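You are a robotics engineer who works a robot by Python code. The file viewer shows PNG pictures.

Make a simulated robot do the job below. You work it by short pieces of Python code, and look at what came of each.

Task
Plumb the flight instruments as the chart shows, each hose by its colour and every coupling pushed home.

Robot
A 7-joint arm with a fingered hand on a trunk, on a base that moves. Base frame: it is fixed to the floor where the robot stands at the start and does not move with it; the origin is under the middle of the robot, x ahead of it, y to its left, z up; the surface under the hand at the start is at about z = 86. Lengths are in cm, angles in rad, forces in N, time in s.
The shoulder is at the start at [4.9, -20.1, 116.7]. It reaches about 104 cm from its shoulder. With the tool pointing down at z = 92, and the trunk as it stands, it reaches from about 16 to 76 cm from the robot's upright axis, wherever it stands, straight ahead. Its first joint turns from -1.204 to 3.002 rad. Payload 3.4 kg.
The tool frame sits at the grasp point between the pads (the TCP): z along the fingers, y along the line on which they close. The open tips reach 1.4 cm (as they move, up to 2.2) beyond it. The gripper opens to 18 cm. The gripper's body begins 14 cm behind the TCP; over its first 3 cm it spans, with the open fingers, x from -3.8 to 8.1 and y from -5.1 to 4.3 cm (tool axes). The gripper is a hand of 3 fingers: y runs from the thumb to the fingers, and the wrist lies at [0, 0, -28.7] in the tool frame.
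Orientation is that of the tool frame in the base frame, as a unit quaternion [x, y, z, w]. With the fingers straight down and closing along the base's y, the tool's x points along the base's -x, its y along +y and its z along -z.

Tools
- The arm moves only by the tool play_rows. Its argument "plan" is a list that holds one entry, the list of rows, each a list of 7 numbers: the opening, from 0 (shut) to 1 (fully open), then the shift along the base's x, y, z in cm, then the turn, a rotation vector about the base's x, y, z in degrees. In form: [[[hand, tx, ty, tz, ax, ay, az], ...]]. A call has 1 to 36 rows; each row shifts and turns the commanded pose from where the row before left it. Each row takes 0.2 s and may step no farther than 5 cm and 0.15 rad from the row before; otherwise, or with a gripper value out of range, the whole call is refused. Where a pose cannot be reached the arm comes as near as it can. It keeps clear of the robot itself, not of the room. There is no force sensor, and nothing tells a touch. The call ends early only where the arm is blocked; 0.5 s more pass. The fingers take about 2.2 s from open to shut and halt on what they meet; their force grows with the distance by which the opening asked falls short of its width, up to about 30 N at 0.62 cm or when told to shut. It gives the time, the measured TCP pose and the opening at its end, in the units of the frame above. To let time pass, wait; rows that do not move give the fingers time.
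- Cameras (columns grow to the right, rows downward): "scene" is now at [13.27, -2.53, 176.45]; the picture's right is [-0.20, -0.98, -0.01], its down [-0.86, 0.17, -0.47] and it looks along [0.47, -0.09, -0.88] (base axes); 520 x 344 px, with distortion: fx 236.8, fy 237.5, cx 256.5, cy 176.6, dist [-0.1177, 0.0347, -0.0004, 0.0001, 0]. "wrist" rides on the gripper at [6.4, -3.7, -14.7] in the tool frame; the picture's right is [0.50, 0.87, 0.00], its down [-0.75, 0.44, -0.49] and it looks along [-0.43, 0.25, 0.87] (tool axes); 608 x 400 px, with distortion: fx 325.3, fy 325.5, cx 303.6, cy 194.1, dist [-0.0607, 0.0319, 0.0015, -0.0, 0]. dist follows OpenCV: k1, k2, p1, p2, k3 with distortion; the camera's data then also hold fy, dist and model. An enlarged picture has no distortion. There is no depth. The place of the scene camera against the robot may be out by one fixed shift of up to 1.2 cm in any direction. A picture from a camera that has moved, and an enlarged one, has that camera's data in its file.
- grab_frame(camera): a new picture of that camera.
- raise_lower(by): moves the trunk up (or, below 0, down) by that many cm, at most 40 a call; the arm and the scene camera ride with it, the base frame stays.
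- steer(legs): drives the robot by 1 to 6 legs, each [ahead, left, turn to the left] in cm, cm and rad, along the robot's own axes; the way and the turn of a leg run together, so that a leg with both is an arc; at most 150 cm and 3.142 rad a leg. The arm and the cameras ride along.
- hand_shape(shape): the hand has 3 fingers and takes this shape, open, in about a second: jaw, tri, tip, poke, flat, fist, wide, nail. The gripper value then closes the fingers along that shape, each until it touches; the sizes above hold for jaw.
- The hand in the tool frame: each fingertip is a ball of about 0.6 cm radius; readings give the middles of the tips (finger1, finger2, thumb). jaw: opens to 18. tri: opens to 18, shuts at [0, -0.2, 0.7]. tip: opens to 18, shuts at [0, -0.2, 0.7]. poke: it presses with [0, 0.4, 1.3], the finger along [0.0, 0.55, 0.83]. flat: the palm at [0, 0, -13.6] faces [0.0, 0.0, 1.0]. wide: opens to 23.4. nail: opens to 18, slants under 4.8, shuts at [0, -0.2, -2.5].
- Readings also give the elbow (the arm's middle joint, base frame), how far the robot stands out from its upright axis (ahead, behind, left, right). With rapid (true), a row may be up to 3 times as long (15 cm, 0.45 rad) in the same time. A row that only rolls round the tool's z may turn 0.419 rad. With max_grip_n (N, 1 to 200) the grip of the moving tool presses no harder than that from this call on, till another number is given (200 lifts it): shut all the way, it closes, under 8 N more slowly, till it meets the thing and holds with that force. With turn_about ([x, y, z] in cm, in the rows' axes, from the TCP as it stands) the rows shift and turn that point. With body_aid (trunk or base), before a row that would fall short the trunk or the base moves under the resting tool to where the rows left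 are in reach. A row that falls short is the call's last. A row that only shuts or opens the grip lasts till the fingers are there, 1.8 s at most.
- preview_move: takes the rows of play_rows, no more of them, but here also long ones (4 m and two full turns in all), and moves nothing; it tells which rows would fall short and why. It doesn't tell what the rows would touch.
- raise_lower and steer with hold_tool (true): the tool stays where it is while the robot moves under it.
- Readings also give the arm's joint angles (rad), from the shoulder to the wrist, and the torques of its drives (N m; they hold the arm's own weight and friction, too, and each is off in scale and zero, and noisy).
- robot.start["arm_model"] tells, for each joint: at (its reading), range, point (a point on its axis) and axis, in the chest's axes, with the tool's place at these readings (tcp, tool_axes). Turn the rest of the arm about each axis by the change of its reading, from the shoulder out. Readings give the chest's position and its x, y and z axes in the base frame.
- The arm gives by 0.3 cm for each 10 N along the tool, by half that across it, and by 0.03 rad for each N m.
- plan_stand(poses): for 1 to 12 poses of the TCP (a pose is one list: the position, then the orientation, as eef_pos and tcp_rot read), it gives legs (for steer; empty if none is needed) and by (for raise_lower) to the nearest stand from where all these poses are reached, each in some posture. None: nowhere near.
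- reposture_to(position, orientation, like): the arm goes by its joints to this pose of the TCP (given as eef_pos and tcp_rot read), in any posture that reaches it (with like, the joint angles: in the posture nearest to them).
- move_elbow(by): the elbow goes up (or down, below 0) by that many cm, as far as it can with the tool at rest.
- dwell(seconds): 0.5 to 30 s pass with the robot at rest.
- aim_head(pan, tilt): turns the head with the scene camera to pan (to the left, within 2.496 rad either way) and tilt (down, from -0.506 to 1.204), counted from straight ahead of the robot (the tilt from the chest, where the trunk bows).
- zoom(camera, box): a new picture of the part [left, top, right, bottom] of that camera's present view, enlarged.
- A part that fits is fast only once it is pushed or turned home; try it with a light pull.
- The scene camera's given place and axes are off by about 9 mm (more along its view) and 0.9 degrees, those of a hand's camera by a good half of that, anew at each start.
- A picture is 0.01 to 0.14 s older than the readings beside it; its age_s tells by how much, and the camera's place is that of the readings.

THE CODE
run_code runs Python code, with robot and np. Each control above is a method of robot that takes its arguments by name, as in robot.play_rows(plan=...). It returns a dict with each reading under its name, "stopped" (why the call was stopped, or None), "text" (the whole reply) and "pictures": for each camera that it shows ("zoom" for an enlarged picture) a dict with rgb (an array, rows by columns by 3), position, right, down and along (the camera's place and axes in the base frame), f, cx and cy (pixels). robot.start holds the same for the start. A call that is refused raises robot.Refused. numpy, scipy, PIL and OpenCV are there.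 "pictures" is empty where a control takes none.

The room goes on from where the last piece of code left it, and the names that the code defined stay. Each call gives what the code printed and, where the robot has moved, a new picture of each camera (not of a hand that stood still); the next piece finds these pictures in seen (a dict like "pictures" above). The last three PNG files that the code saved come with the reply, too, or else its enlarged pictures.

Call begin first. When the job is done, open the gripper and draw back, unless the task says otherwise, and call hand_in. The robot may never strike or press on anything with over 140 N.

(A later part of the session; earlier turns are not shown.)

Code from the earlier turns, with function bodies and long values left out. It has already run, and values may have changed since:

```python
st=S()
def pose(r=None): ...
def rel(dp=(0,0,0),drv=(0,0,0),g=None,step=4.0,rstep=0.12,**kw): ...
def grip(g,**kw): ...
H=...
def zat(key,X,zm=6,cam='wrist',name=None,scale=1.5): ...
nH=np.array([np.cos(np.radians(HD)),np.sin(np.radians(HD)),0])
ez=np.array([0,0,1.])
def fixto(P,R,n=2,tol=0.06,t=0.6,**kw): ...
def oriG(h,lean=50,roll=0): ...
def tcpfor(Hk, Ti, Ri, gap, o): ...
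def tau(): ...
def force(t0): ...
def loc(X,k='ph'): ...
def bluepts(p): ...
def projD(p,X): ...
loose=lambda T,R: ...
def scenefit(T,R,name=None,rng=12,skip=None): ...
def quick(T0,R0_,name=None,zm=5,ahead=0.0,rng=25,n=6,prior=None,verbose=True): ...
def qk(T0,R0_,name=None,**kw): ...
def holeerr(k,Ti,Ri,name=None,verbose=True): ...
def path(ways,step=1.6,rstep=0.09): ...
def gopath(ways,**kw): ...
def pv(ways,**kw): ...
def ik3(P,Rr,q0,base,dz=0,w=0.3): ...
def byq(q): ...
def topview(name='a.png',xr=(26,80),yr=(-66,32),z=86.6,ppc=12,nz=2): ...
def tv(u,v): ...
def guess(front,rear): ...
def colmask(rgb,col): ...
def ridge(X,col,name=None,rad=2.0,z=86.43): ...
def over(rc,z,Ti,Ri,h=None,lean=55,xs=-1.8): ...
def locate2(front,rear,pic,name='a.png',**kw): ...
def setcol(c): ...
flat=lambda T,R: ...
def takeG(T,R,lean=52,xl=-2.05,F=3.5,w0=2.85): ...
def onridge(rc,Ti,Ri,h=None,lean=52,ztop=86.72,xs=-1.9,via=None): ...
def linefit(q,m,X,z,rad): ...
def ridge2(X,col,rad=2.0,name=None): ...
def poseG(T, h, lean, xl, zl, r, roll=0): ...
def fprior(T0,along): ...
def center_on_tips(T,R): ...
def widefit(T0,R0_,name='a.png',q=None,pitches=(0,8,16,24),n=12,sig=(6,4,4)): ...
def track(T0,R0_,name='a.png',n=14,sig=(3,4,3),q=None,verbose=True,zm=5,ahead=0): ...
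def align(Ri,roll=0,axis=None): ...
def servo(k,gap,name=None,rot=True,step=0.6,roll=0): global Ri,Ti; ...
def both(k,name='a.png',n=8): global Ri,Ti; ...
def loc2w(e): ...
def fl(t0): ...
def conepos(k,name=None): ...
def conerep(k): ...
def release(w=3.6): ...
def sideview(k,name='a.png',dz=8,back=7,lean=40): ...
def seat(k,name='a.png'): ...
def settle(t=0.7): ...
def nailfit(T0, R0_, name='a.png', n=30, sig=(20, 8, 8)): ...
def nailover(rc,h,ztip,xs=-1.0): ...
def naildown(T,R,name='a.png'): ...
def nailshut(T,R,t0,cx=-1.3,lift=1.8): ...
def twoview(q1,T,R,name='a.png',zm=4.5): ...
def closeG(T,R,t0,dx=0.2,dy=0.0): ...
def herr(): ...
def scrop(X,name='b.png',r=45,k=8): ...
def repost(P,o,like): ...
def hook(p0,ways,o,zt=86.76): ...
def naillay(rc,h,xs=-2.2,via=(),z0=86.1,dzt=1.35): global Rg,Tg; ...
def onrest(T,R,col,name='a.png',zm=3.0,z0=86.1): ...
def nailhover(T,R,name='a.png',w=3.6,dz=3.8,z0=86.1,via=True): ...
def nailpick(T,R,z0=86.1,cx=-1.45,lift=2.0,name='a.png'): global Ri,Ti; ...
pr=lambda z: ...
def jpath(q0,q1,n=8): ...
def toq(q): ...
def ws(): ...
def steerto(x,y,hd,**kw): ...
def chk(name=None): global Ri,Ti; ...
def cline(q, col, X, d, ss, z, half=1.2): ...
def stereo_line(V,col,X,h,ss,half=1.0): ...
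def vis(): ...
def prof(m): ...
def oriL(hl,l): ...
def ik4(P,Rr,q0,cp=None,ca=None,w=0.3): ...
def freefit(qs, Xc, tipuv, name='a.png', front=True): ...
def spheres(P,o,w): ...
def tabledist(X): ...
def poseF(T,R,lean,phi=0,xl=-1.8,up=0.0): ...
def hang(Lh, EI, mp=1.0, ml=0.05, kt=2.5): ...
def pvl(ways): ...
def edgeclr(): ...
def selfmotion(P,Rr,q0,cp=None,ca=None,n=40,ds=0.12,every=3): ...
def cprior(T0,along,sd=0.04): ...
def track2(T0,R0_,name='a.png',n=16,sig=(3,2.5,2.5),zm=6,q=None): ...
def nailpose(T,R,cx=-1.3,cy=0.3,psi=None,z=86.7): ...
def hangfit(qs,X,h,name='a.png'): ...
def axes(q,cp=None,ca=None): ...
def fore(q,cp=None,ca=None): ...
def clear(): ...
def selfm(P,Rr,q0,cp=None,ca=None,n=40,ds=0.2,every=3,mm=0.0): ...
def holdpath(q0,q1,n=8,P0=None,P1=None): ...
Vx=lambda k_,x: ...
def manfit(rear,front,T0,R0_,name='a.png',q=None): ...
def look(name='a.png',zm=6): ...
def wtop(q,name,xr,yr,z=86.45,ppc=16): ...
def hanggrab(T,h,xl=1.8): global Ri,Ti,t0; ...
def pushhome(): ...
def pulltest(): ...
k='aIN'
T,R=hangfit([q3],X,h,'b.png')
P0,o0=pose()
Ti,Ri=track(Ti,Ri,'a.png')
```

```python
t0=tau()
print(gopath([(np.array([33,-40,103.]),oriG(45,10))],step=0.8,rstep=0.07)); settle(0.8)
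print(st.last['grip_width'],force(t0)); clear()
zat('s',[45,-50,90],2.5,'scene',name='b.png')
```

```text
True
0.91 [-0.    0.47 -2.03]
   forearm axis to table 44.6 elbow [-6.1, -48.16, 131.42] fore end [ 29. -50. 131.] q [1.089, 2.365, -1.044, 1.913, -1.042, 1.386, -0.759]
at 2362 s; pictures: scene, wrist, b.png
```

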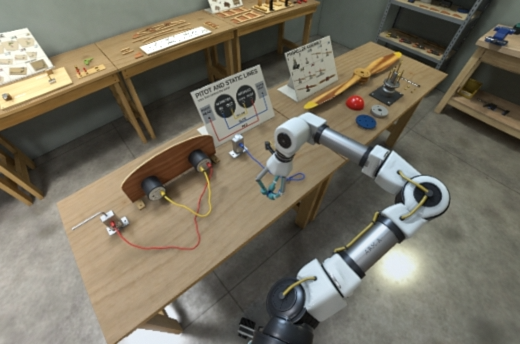

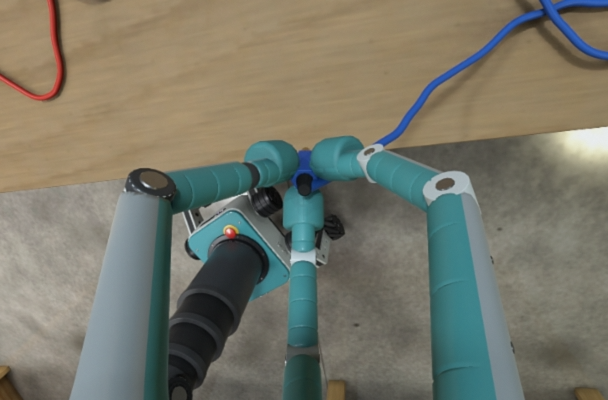

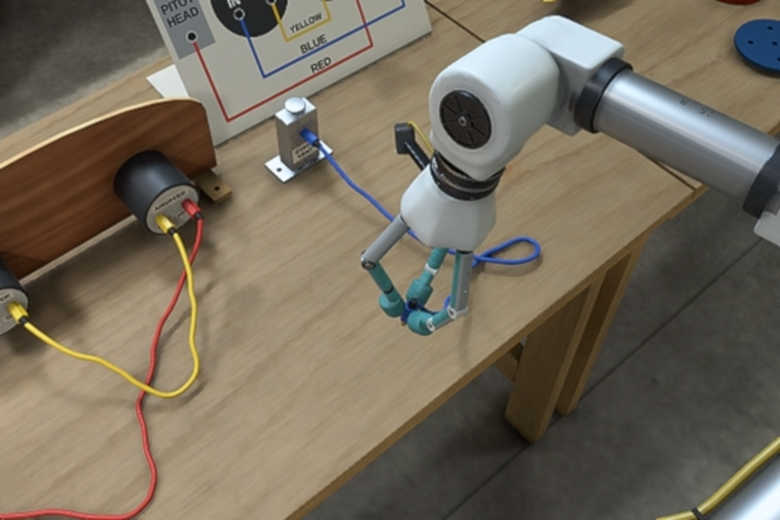

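```python
print(gopath([(np.array([40,-28,103.]),oriG(20,25))],step=0.7,rstep=0.06)); settle(0.8)
print(st.last['grip_width'],force(t0)); clear()
zat('s',[45,-45,90],2.5,'scene',name='b.png')
Ti,Ri=track(Ti,Ri,'a.png')
```

```text
True
0.91 [-0.24  1.   -3.27]
   forearm axis to table 43.3 elbow [-3.74, -47.63, 133.69] fore end [ 30. -38. 129.] q [0.97, 2.342, -0.89, 2.18, -1.121, 0.972, 0.009]
t 2368.1 w 0.91 T [-0.02 -0.08  2.77] lean/side [89.2 -3.4] world hpr [ 12.7 -64.   -9.1] sc 2.83 n 45 inl 0.80 tips [[-2.11, -0.97, -0.66], [-2.13, 0.84, -0.51], [-2.04, -0.17, 1.0]]
at 2368 s; pictures: scene, wrist, b.png, a.png
```

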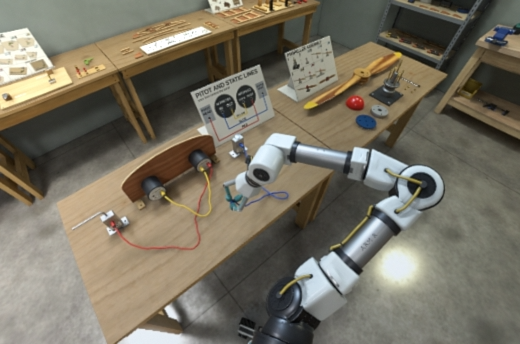

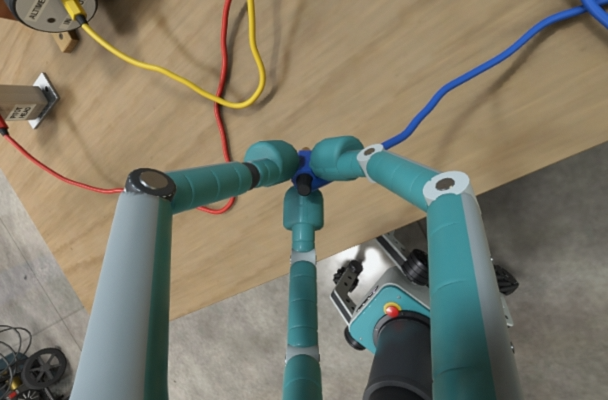

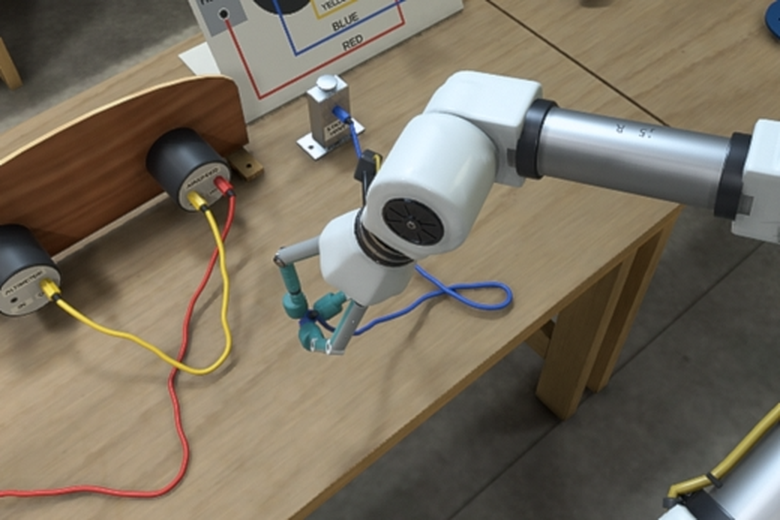

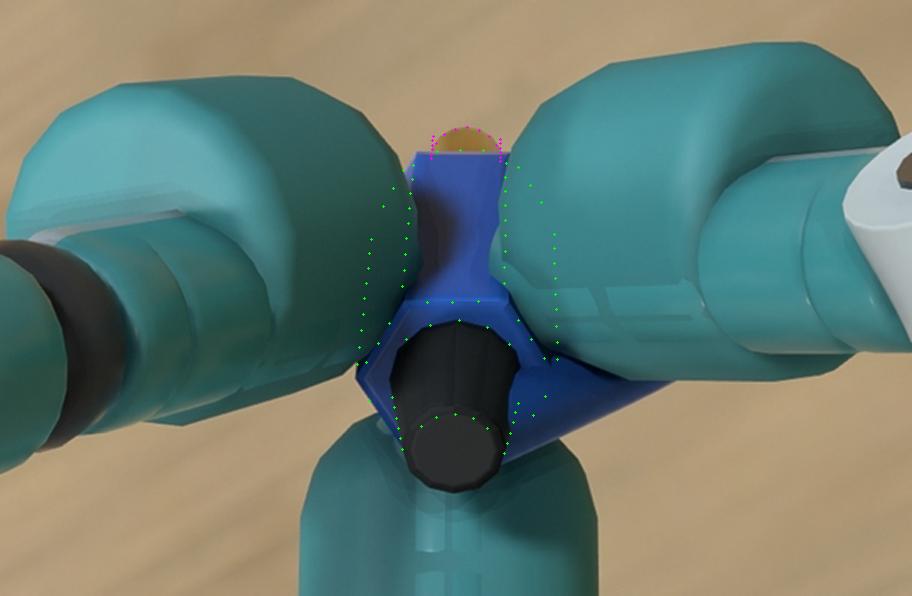

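```python
print(gopath([(np.array([42,-20,118.]),oriG(15,40))],step=0.6,rstep=0.05)); settle(1.0)
print(st.last['grip_width'],force(t0)); clear()
zat('s',[45,-35,95],2.2,'scene',name='b.png')
Ti,Ri=track(Ti,Ri,'a.png')
```

```text
True
0.9 [-0.37  1.74 -4.23]
   forearm axis to table 55.3 elbow [-2.89, -46.97, 134.61] fore end [ 27. -29. 142.] q [0.953, 2.309, -0.417, 2.176, -1.105, 1.063, 0.379]
t 2375.5 w 0.90 T [0.07 0.18 2.73] lean/side [89.8 -2.6] world hpr [ 11.1 -49.9  -5. ] sc 2.79 n 47 inl 0.74 tips [[-2.07, -0.87, -0.41], [-2.08, 0.95, -0.27], [-2.01, -0.06, 1.24]]
at 2376 s; pictures: scene, wrist, b.png, a.png
```

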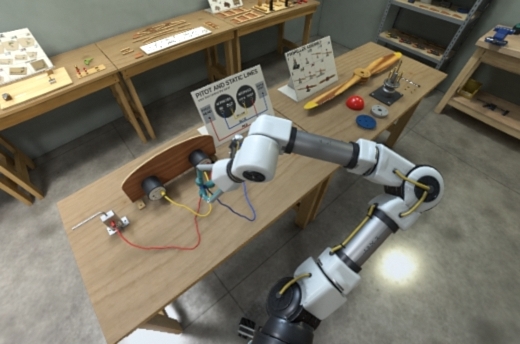

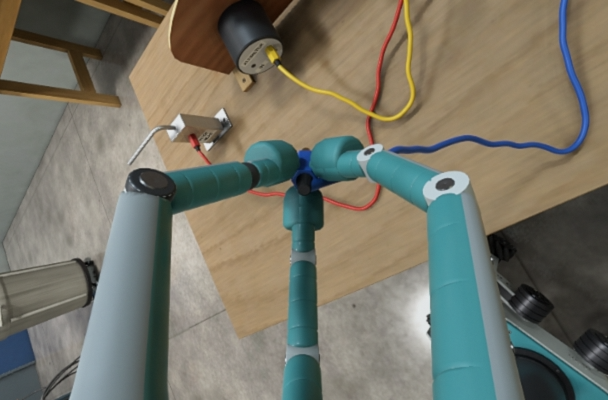

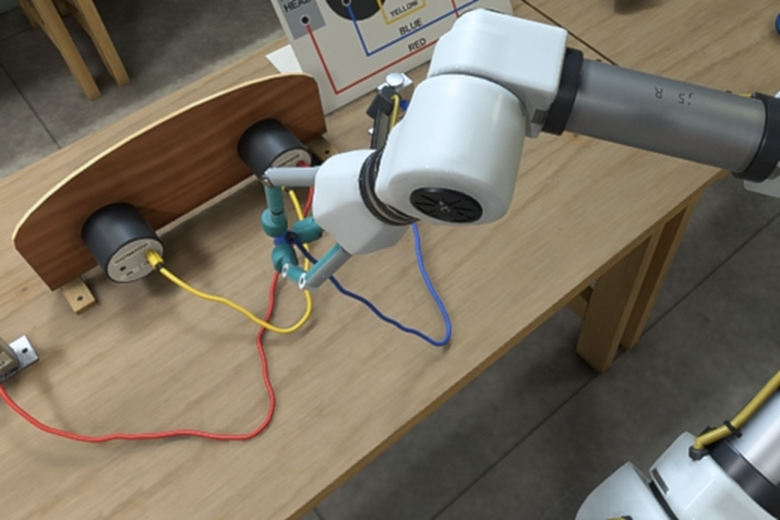

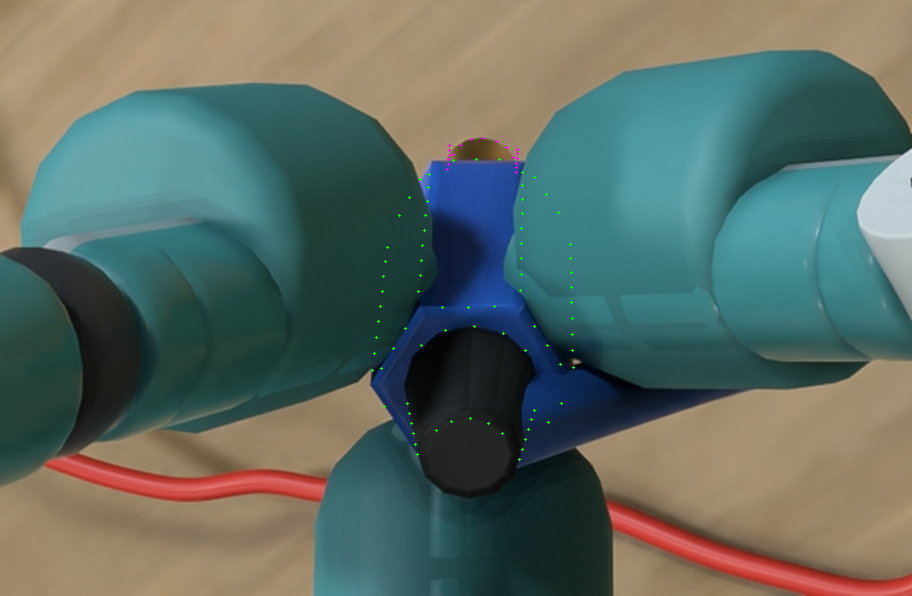

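```python
print(gopath([(np.array([45,-15,112.]),oriG(5,50,10))],step=0.6,rstep=0.05)); settle(0.8)
print(st.last['robot x, y, heading'], st.last['chest position'])
steerto(-9,25,0.395,hold_tool=True); print(pose()[0],st.last['grip_width']); clear()
st.last=robot.aim_head(pan=-1.0,tilt=0.92)
```

```text
True
[-10.82, 2.67, 0.395] [-7.65, 3.8, 115.94]
None [-9.01, 25.46, 0.386]
[ 44.57 -15.28 111.92] 0.9
   forearm axis to table 44.1 elbow [-11.67, -26.27, 123.24] fore end [ 23. -26. 130.] q [1.457, 2.454, -1.141, 2.096, -1.148, 0.857, 0.045]
at 2389 s; pictures: scene, wrist
```

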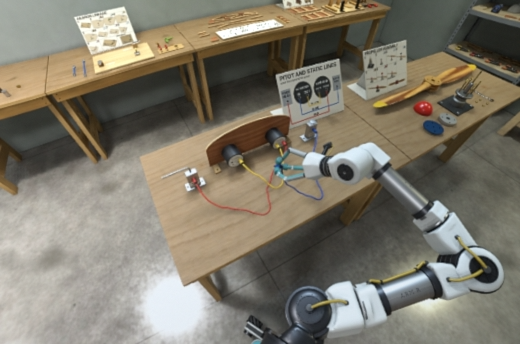

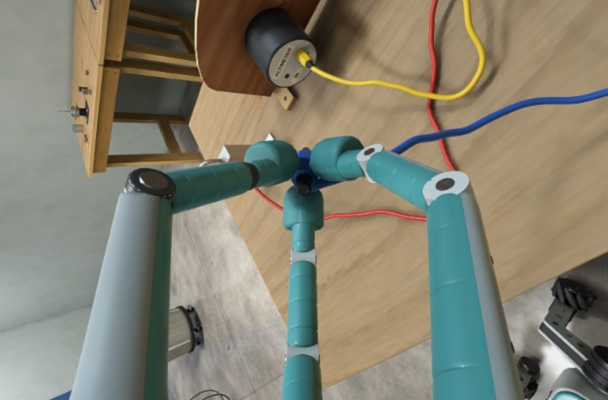

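```python
print(gopath([(np.array([49,-9,109.]),oriG(0,62,15))],step=0.6,rstep=0.05)); settle(0.8)
steerto(-7,48,0.39,hold_tool=True); print(pose()[0],st.last['grip_width']); clear()
st.last=robot.aim_head(pan=-1.15,tilt=0.92)
Ti,Ri=track(Ti,Ri,'a.png')
o=align(Ri,22); Pf=tcpfor(H[k],Ti,Ri,-1.4,o); print(Pf)
selfm(Pf,o,[1.36,1.99,-2.02,1.59,-1.40,-0.70,0.7],every=2)
```

```text
True
None [-6.96, 48.05, 0.392]
[ 49.24  -8.9  108.9 ] 0.9
   forearm axis to table 34.0 elbow [-9.76, -4.41, 112.26] fore end [ 22. -18. 119.] q [1.813, 2.447, -1.48, 1.773, -1.084, 0.785, -0.326]
t 2403.0 w 0.90 T [ 0.08 -0.14  3.01] lean/side [89.  -3.4] world hpr [  3.9 -26.9  11.8] sc 2.86 n 46 inl 0.72 tips [[-2.36, -0.88, -0.71], [-2.38, 0.94, -0.53], [-2.28, -0.1, 0.96]]
[67.63 -8.55 93.03]
[ 2.33  2.17 -2.23  1.51 -2.68 -0.15  1.14] m 0.18 elbow [  4.  -5. 102.] clr 11.3
[ 2.27  2.13 -2.26  1.46 -2.39 -0.23  0.9 ] m 0.31 elbow [  5.  -6. 104.] clr 10.1
[ 2.15  2.06 -2.29  1.43 -2.1  -0.34  0.71] m 0.28 elbow [  6.  -6. 107.] clr 8.9
[ 1.94  1.98 -2.28  1.41 -1.83 -0.48  0.58] m 0.29 elbow [  8.  -7. 110.] clr 8.1
[ 1.66  1.89 -2.18  1.4  -1.64 -0.63  0.54] m 0.38 elbow [ 10.  -7. 114.] clr 7.8
[ 1.35  1.84 -2.02  1.4  -1.52 -0.74  0.54] m 0.55 elbow [ 13.  -7. 117.] clr 7.8
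[ 1.03  1.81 -1.81  1.4  -1.42 -0.83  0.55] m 0.75 elbow [ 15.  -6. 119.] clr 7.9
[ 0.71  1.8  -1.6   1.41 -1.35 -0.91  0.57] m 0.76 elbow [ 16.  -6. 120.] clr 8.0
[ 0.4   1.81 -1.38  1.41 -1.27 -0.98  0.6 ] m 0.75 elbow [ 18.  -5. 122.] clr 8.2
[ 0.08  1.84 -1.18  1.42 -1.19 -1.07  0.63] m 0.72 elbow [ 21.  -3. 123.] clr 8.4
[-0.24  1.9  -1.01  1.42 -1.08 -1.17  0.69] m 0.66 elbow [ 24.  -1. 125.] clr 8.7
[-0.54  2.   -0.9   1.44 -0.94 -1.3   0.77] m 0.56 elbow [ 28.   2. 126.] clr 9.3
[-0.81  2.13 -0.88  1.46 -0.76 -1.45  0.9 ] m 0.35 elbow [ 32.   6. 125.] clr 10.0
[-1.03  2.27 -0.92  1.5  -0.56 -1.58  1.06] m 0.12 elbow [ 37.  11. 124.] clr 10.9
at 2403 s; pictures: scene, wrist, a.png
```

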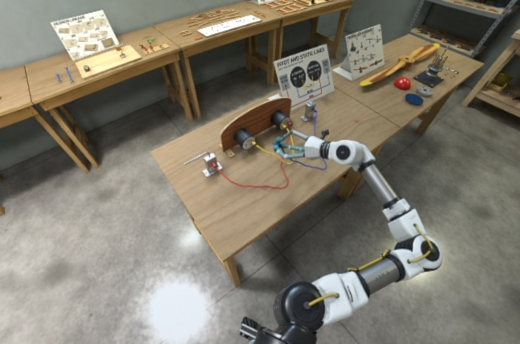

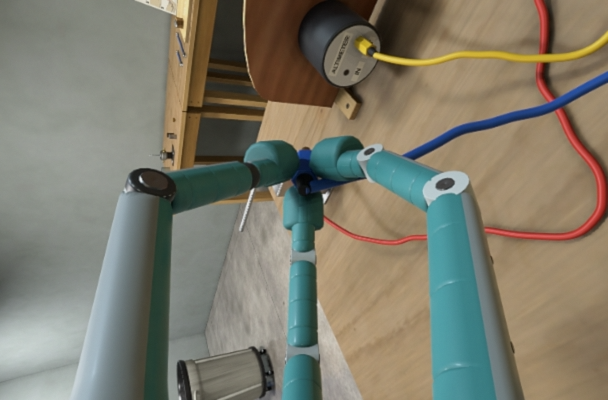

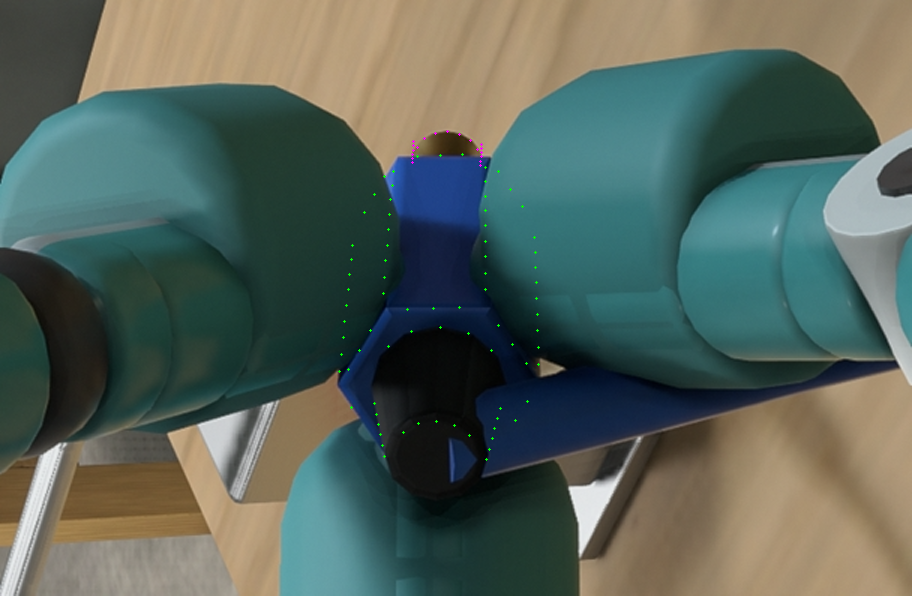

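```python
Pt=np.array([53,-8,105.]); ot=oriG(-3,78,20)
selfm(Pt,ot,[1.2,1.9,-1.9,1.55,-1.4,-0.5,0.5],every=1,n=6)
```

```text
[ 0.16  2.41 -1.52  1.85 -1.37 -1.12  0.9 ] m 0.16 elbow [ 15.   5. 142.] clr 28.4
[ 0.3   2.4  -1.53  1.84 -1.44 -1.01  0.87] m 0.17 elbow [ 11.   3. 141.] clr 28.3
[ 0.45  2.39 -1.55  1.84 -1.51 -0.89  0.86] m 0.17 elbow [  8.   1. 140.] clr 28.2
[ 0.59  2.39 -1.56  1.84 -1.58 -0.78  0.85] m 0.17 elbow [  5.  -0. 139.] clr 28.2
[ 0.74  2.39 -1.56  1.84 -1.67 -0.67  0.86] m 0.17 elbow [  2.  -1. 137.] clr 28.2
[ 0.87  2.39 -1.57  1.84 -1.76 -0.56  0.89] m 0.17 elbow [ -1.  -2. 135.] clr 28.4
[ 0.99  2.4  -1.57  1.85 -1.87 -0.46  0.94] m 0.17 elbow [ -3.  -3. 132.] clr 28.6
[ 1.1   2.4  -1.57  1.86 -1.99 -0.37  1.01] m 0.16 elbow [ -5.  -3. 130.] clr 29.0
[ 1.18  2.41 -1.56  1.87 -2.12 -0.3   1.11] m 0.16 elbow [ -6.  -4. 128.] clr 29.5
[ 1.25  2.41 -1.55  1.89 -2.26 -0.24  1.22] m 0.15 elbow [ -7.  -4. 127.] clr 29.9
[ 1.29  2.42 -1.54  1.91 -2.4  -0.19  1.34] m 0.15 elbow [ -7.  -4. 126.] clr 30.4
[ 1.33  2.42 -1.52  1.93 -2.54 -0.15  1.47] m 0.14 elbow [ -8.  -4. 125.] clr 30.8
[ 1.36  2.43 -1.52  1.95 -2.68 -0.12  1.61] m 0.14 elbow [ -8.  -4. 124.] clr 31.1
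at 2403 s; pictures: none, as the robot has not moved
```

```python
q0=np.array(st.last['joint angles'])
Pt=np.array([53,-8,104.]); ot=oriG(-3,82,20)
selfm(Pt,ot,[1.0,2.2,-1.7,1.7,-1.5,-0.7,0.6],every=1,n=3)
```

```text
[ 0.47  2.34 -1.59  1.85 -1.42 -0.98  0.74] m 0.23 elbow [  8.   0. 139.] clr 24.9
[ 0.62  2.34 -1.62  1.85 -1.49 -0.87  0.72] m 0.23 elbow [  5.  -1. 137.] clr 24.8
[ 0.77  2.34 -1.64  1.85 -1.56 -0.76  0.71] m 0.22 elbow [  2.  -2. 135.] clr 24.8
[ 0.91  2.35 -1.66  1.85 -1.63 -0.65  0.72] m 0.21 elbow [ -1.  -3. 133.] clr 24.8
[ 1.05  2.36 -1.67  1.85 -1.72 -0.54  0.74] m 0.20 elbow [ -3.  -4. 130.] clr 24.9
[ 1.18  2.38 -1.68  1.86 -1.83 -0.44  0.78] m 0.19 elbow [ -5.  -4. 128.] clr 25.2
[ 1.29  2.39 -1.68  1.87 -1.94 -0.35  0.85] m 0.18 elbow [ -6.  -5. 125.] clr 25.6
at 2403 s; pictures: none, as the robot has not moved
```

```python
qt=np.array([0.91,2.35,-1.66,1.85,-1.63,-0.65,0.72])
QP=holdpath(q0,qt,6)
```

```text
[ 1.66  2.47 -1.48  1.85 -1.15  0.61 -0.15] [ 49.5  -8.5 108.6] z [ 0.88  0.02 -0.47] thumb [ 0.45 -0.27  0.85] elbow [-11.  -4. 117.] clr 34.3
[ 1.51  2.47 -1.46  1.89 -1.22  0.48  0.02] [ 50.3  -8.4 107.6] z [ 0.87 -0.05 -0.48] thumb [ 0.45 -0.3   0.84] elbow [-10.  -4. 121.] clr 34.6
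[ 1.39  2.47 -1.46  1.93 -1.31  0.33  0.2 ] [ 51.   -8.4 106.6] z [ 0.88 -0.1  -0.46] thumb [ 0.41 -0.33  0.85] elbow [-10.  -4. 124.] clr 34.0
[ 1.22  2.47 -1.61  1.98 -1.47 -0.19  0.37] [ 51.6  -8.3 105.7] z [ 0.96 -0.13 -0.25] thumb [ 0.2  -0.29  0.93] elbow [ -8.  -3. 128.] clr 28.6
[ 1.06  2.42 -1.64  1.93 -1.56 -0.43  0.55] [ 52.3  -8.3 104.8] z [ 0.98 -0.08 -0.19] thumb [ 0.15 -0.31  0.94] elbow [ -5.  -3. 131.] clr 26.7
[ 0.91  2.35 -1.66  1.85 -1.63 -0.65  0.72] [ 52.9  -8.2 103.8] z [ 0.99 -0.01 -0.14] thumb [ 0.12 -0.35  0.93] elbow [ -0.  -3. 133.] clr 24.8
at 2403 s; pictures: none, as the robot has not moved
```

```python
for i in (1,3,5): toq(QP[i])
clear(); Ti2,Ri2=track(Ti,Ri,'a.png')
```

```text
[ 50.  -8. 108.] [1.536, 2.477, -1.442, 1.909, -1.258, 0.515, 0.051] None w 0.9
[ 52.  -8. 106.] [1.215, 2.484, -1.607, 1.993, -1.475, -0.183, 0.375] None w 0.9
[ 53.  -8. 104.] [0.908, 2.367, -1.653, 1.874, -1.621, -0.649, 0.71] None w 0.88
   forearm axis to table 25.3 elbow [-0.61, -2.79, 133.07] fore end [ 25. -14. 110.] q [0.908, 2.367, -1.653, 1.874, -1.621, -0.649, 0.71]
t 2411.4 w 0.88 T [ 0.02 -0.07  2.79] lean/side [88.7 -3.5] world hpr [-4.  -7.7 18.4] sc 2.63 n 45 inl 0.80 tips [[-2.13, -0.95, -0.61], [-2.16, 0.87, -0.49], [-2.04, -0.13, 1.03]]
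at 2411 s; pictures: scene, wrist, a.png
```

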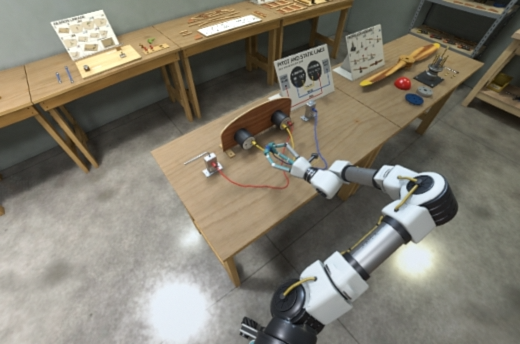

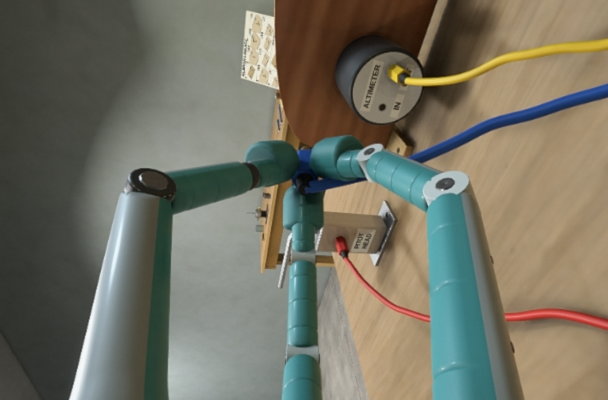

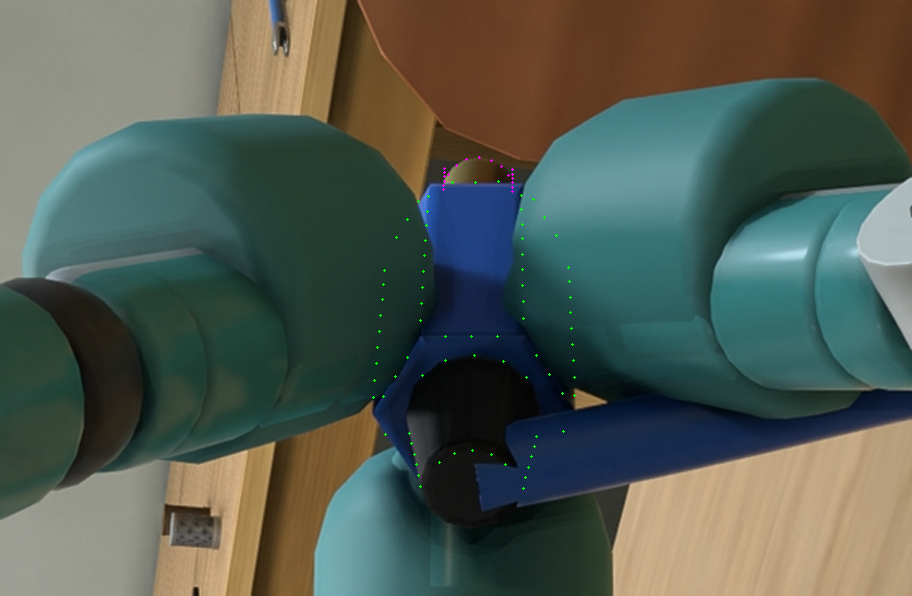

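```python
Ti,Ri=track2(Ti2,Ri2,'a.png')
o=align(Ri,22); P=tcpfor(H[k],Ti,Ri,5,o)
print(gopath([(P+ez*4.5,o)],step=0.7,rstep=0.05)); settle(0.8); clear()
e,Hm=holeerr(k,Ti,Ri,'b.png')
```

```text
sc 2.79 T [ 0.05 -0.08  2.71] tip [ 0.13 -0.11  4.11] [88.8 -3.4] hpr [-3.9 -7.7 18.3] 44 0.70 c [-2.04 -0.03 -0.04]
  sc 2.76 T [ 0.05 -0.08  2.71] tip [ 0.13 -0.11  4.11] [88.8 -3.4] hpr [-3.9 -7.7 18.3] 44 0.68 c [-2.04 -0.03 -0.04]
  sc 2.69 T [ 0.05 -0.09  2.71] tip [ 0.13 -0.12  4.1 ] [88.8 -3.4] hpr [-3.9 -7.7 17. ] 42 0.67 c [-2.03 -0.03 -0.04]
True
   forearm axis to table 12.9 elbow [7.3, -6.37, 123.59] fore end [ 32. -13.  99.] q [1.047, 2.04, -1.799, 1.662, -1.445, -0.805, 0.494]
   hole found True off [-0.   -0.02 -0.07]  hole-tip (gap,left,up) [ 5.09  0.01 -4.67]
at 2417 s; pictures: scene, wrist, a.png, b.png
```

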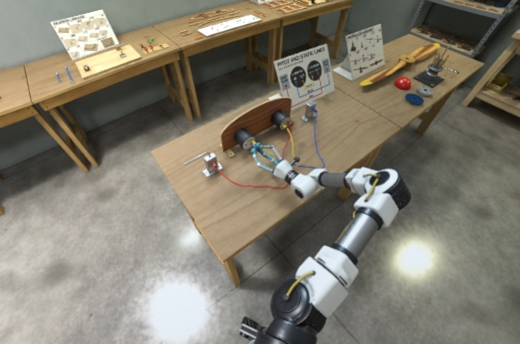

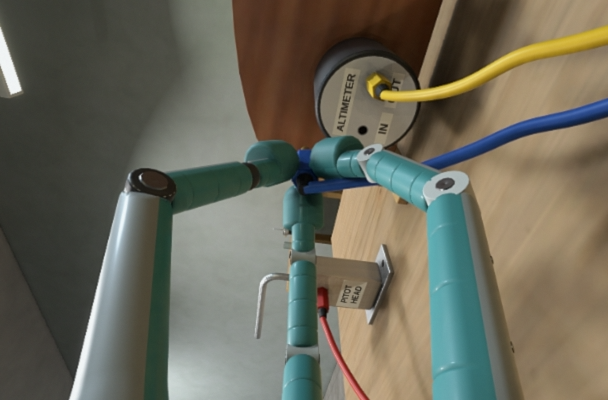

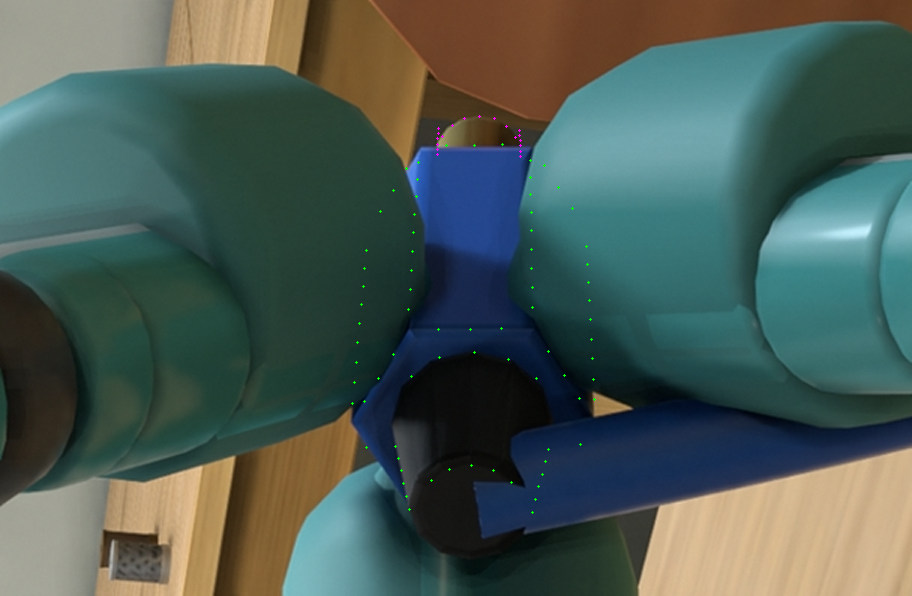

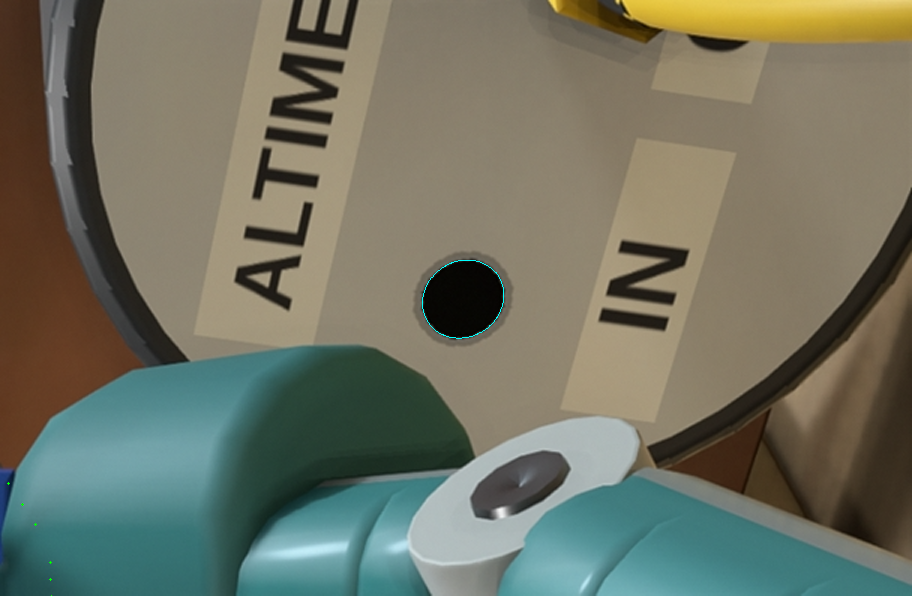

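```python
t0=tau()
P=tcpfor(H[k],Ti,Ri,4,o)
gopath([(P+ez*2,o)],step=0.5,rstep=0.05); settle(0.6); c=clear(); print(fl(t0))
if c>9.3:
    P=tcpfor(H[k],Ti,Ri,3,o); fixto(P,o,1,step=0.5); c=clear(); print(fl(t0))
    Ti,Ri=track2(Ti,Ri,'a.png')
    e,Hm=holeerr(k,Ti,Ri,'b.png'); scrop(H[k]-nH*8,'c.png',r=120,k=3)
```

```text
forearm axis to table 10.0 elbow [9.85, -6.71, 121.95] fore end [ 33. -14.  96.] q [1.052, 1.965, -1.847, 1.597, -1.426, -0.859, 0.489]
[-0.56  0.11 -0.1 ]
   forearm axis to table 8.5 elbow [11.46, -6.21, 121.04] fore end [ 34. -14.  95.] q [1.047, 1.915, -1.864, 1.546, -1.417, -0.869, 0.496]
[ 0.1   0.03 -0.1 ]
  sc 2.66 T [ 0.03 -0.16  2.7 ] tip [ 0.1 -0.2  4.1] [88.4 -3.1] hpr [-5.  -0.1 19.6] 40 0.80 c [-2.03 -0.04 -0.1 ]
  sc 2.64 T [ 0.03 -0.16  2.7 ] tip [ 0.11 -0.2   4.1 ] [88.4 -3.1] hpr [-5.  -0.1 19.7] 40 0.78 c [-2.03 -0.04 -0.1 ]
  sc 2.64 T [ 0.03 -0.16  2.7 ] tip [ 0.11 -0.2   4.1 ] [88.4 -3.2] hpr [-5.  -0.2 19.5] 42 0.76 c [-2.02 -0.04 -0.1 ]
   hole found True off [-0.   -0.   -0.02]  hole-tip (gap,left,up) [ 2.85 -0.    0.02]
at 2422 s; pictures: scene, wrist, a.png, b.png, c.png
```

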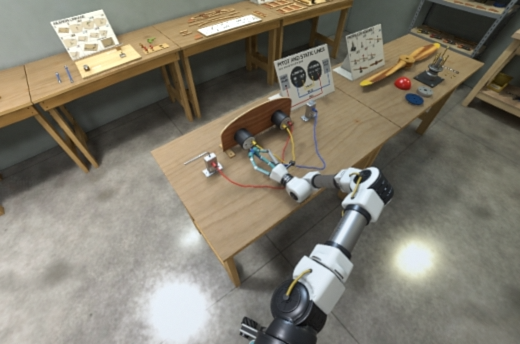

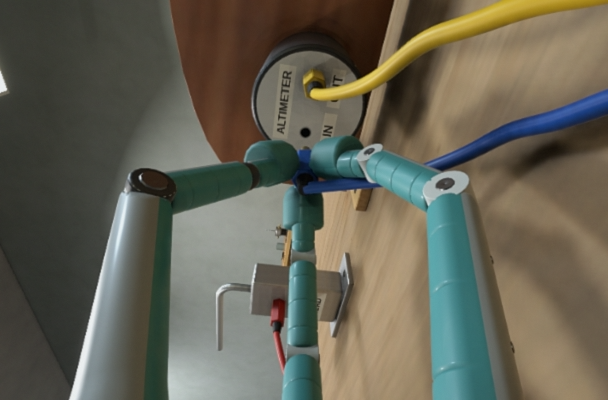

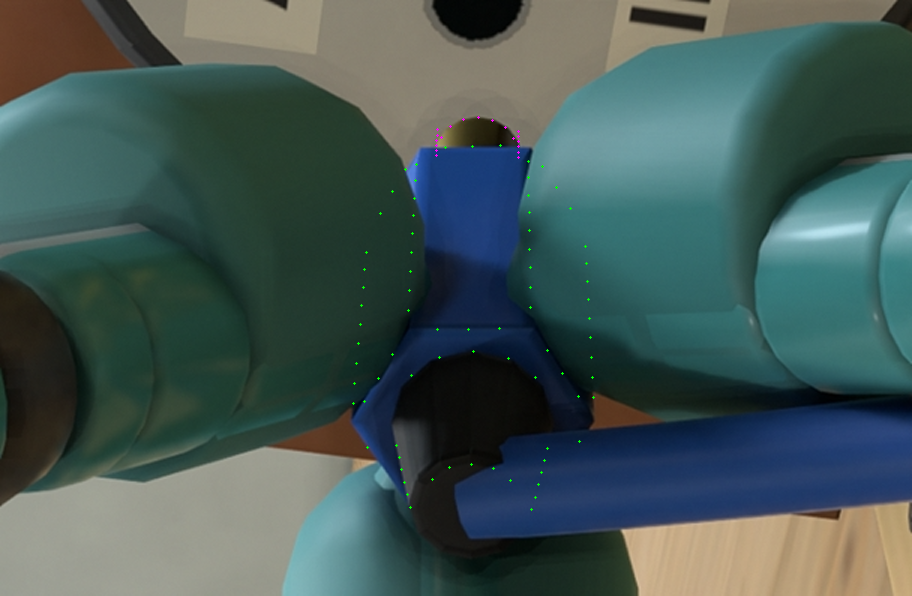

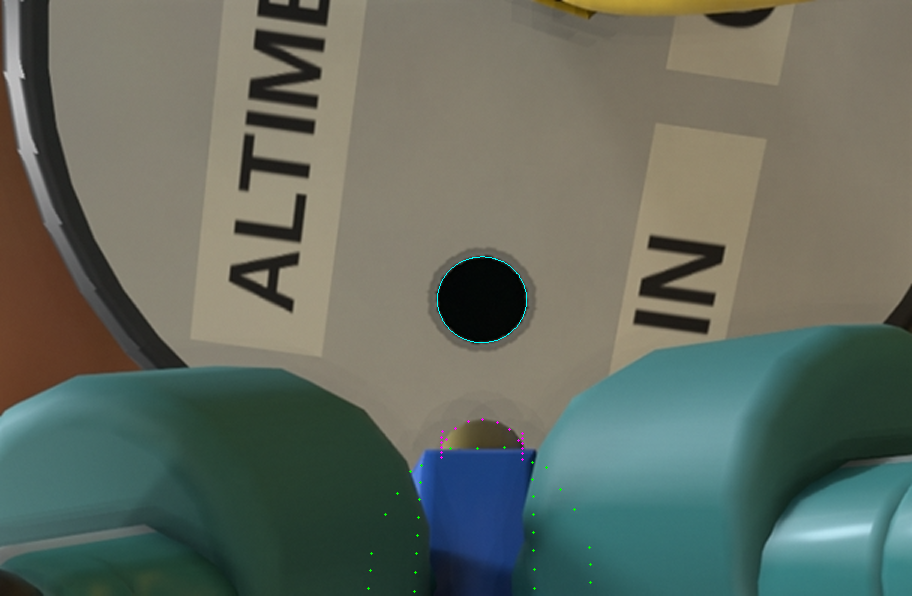

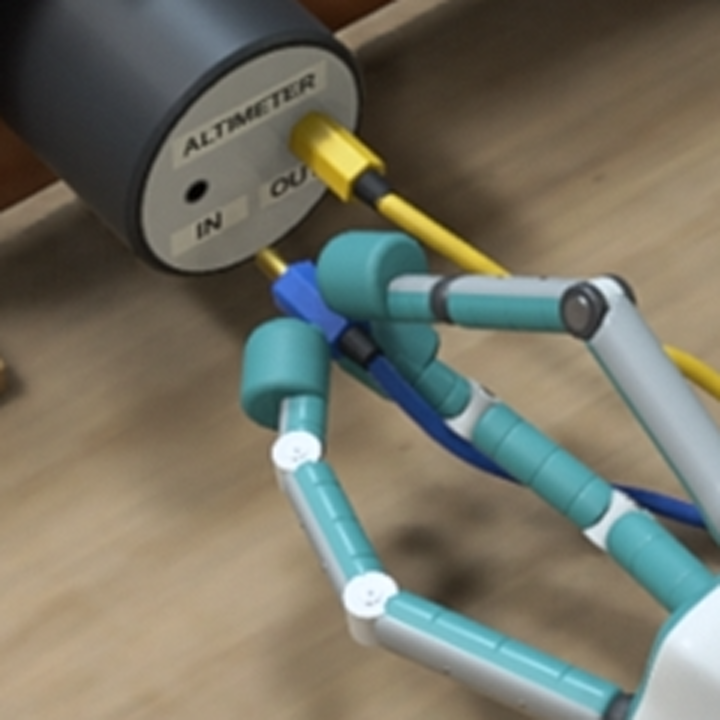

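```python
st.Hm=Hm
P,Rw=pose(); e=herr(); fixto(P+loc2w([e[0]-0.9,e[1],e[2]]),o,1,step=0.35); settle(0.5)
t0=tau(); look('a.png'); scrop(H[k]-nH*2,'b.png'); clear()
```

```text
hole [482. 140.] [-0.    0.01 -0.13]
herr [ 1.11 -0.09  0.06] tcp [-5.21  0.01 -0.24]
   forearm axis to table 8.1 elbow [12.5, -6.56, 120.09] fore end [ 36. -14.  94.] q [1.049, 1.874, -1.848, 1.499, -1.41, -0.86, 0.503]
at 2426 s; pictures: scene, wrist, a.png, b.png
```

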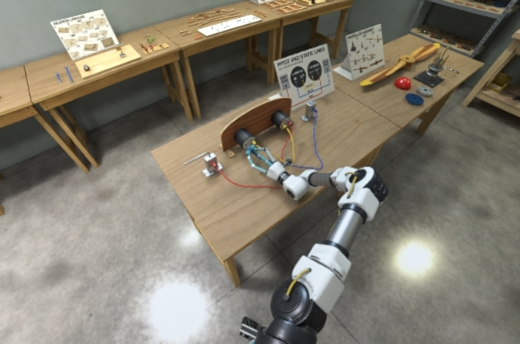

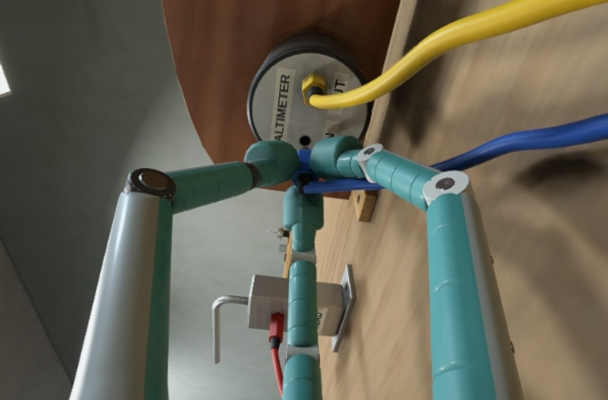

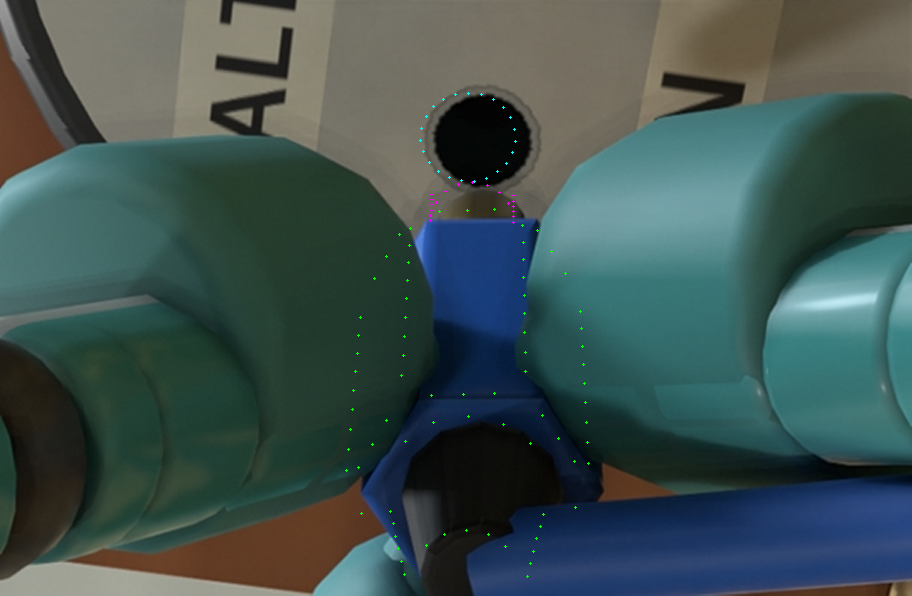

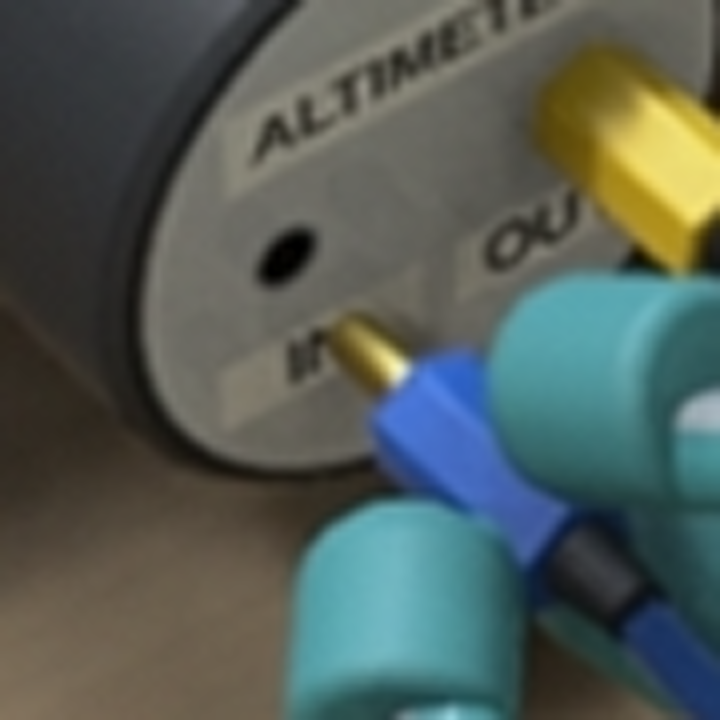

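```python
for i in range(3):
    rel(loc2w([0.35,0,0]),step=0.18); settle(0.5); F=fl(t0); print(F,loc(pose()[0],k))
    if F[0]<-4: break
look('a.png'); scrop(H[k]-nH*2,'b.png')
```

```text
[-0.49 -0.03  0.01] [-4.84 -0.05 -0.2 ]
[-0.86 -0.12 -0.04] [-4.3   0.08 -0.1 ]
[-0.87  0.1  -0.13] [-4.1   0.05 -0.1 ]
herr [-0.   -0.13 -0.08] tcp [-4.1   0.05 -0.1 ]
at 2430 s; pictures: scene, wrist, a.png, b.png
```

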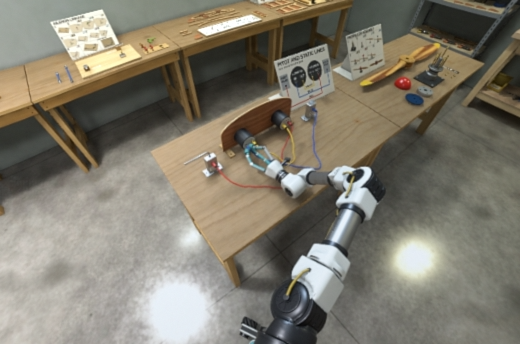

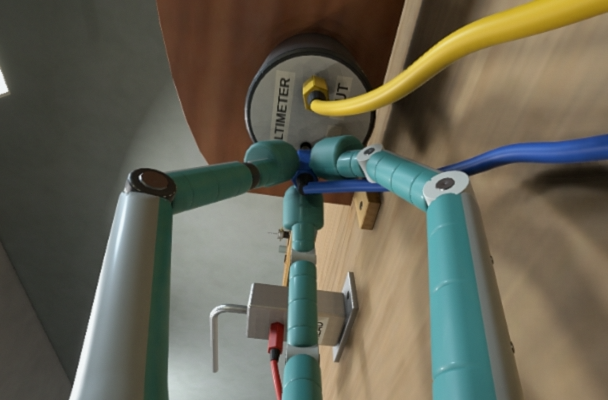

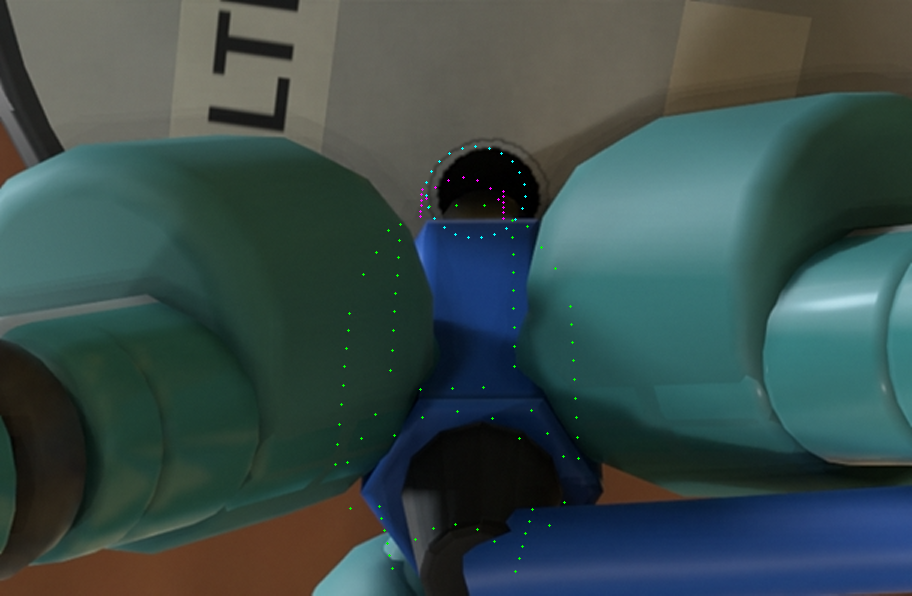

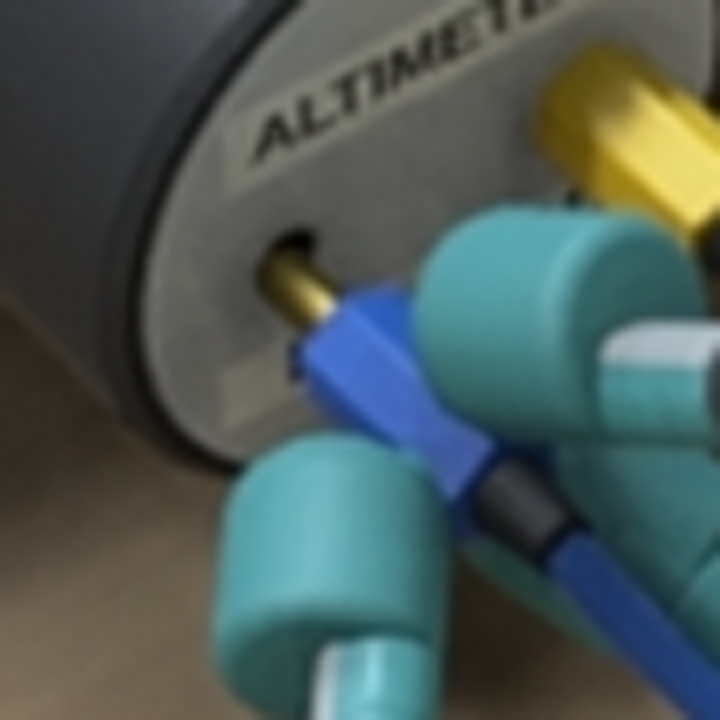

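```python
rel(loc2w([0,-0.13,-0.02]),step=0.1); settle(0.5); print(fl(t0),loc(pose()[0],k))
for i in range(4):
    rel(loc2w([0.3,0,0]),step=0.15); settle(0.5); F=fl(t0); print(F,loc(pose()[0],k))
    if F[0]<-4: break
look('a.png'); scrop(H[k]-nH*2,'b.png')
```

```text
[-0.51  0.26  0.05] [-4.02  0.02 -0.15]
[-1.83 -0.38  0.3 ] [-3.95 -0.03 -0.17]
[-4.6  -0.3   0.13] [-3.58 -0.1  -0.17]
herr [-0.52  0.02 -0.01] tcp [-3.58 -0.1  -0.17]
at 2433 s; pictures: scene, wrist, a.png, b.png
```

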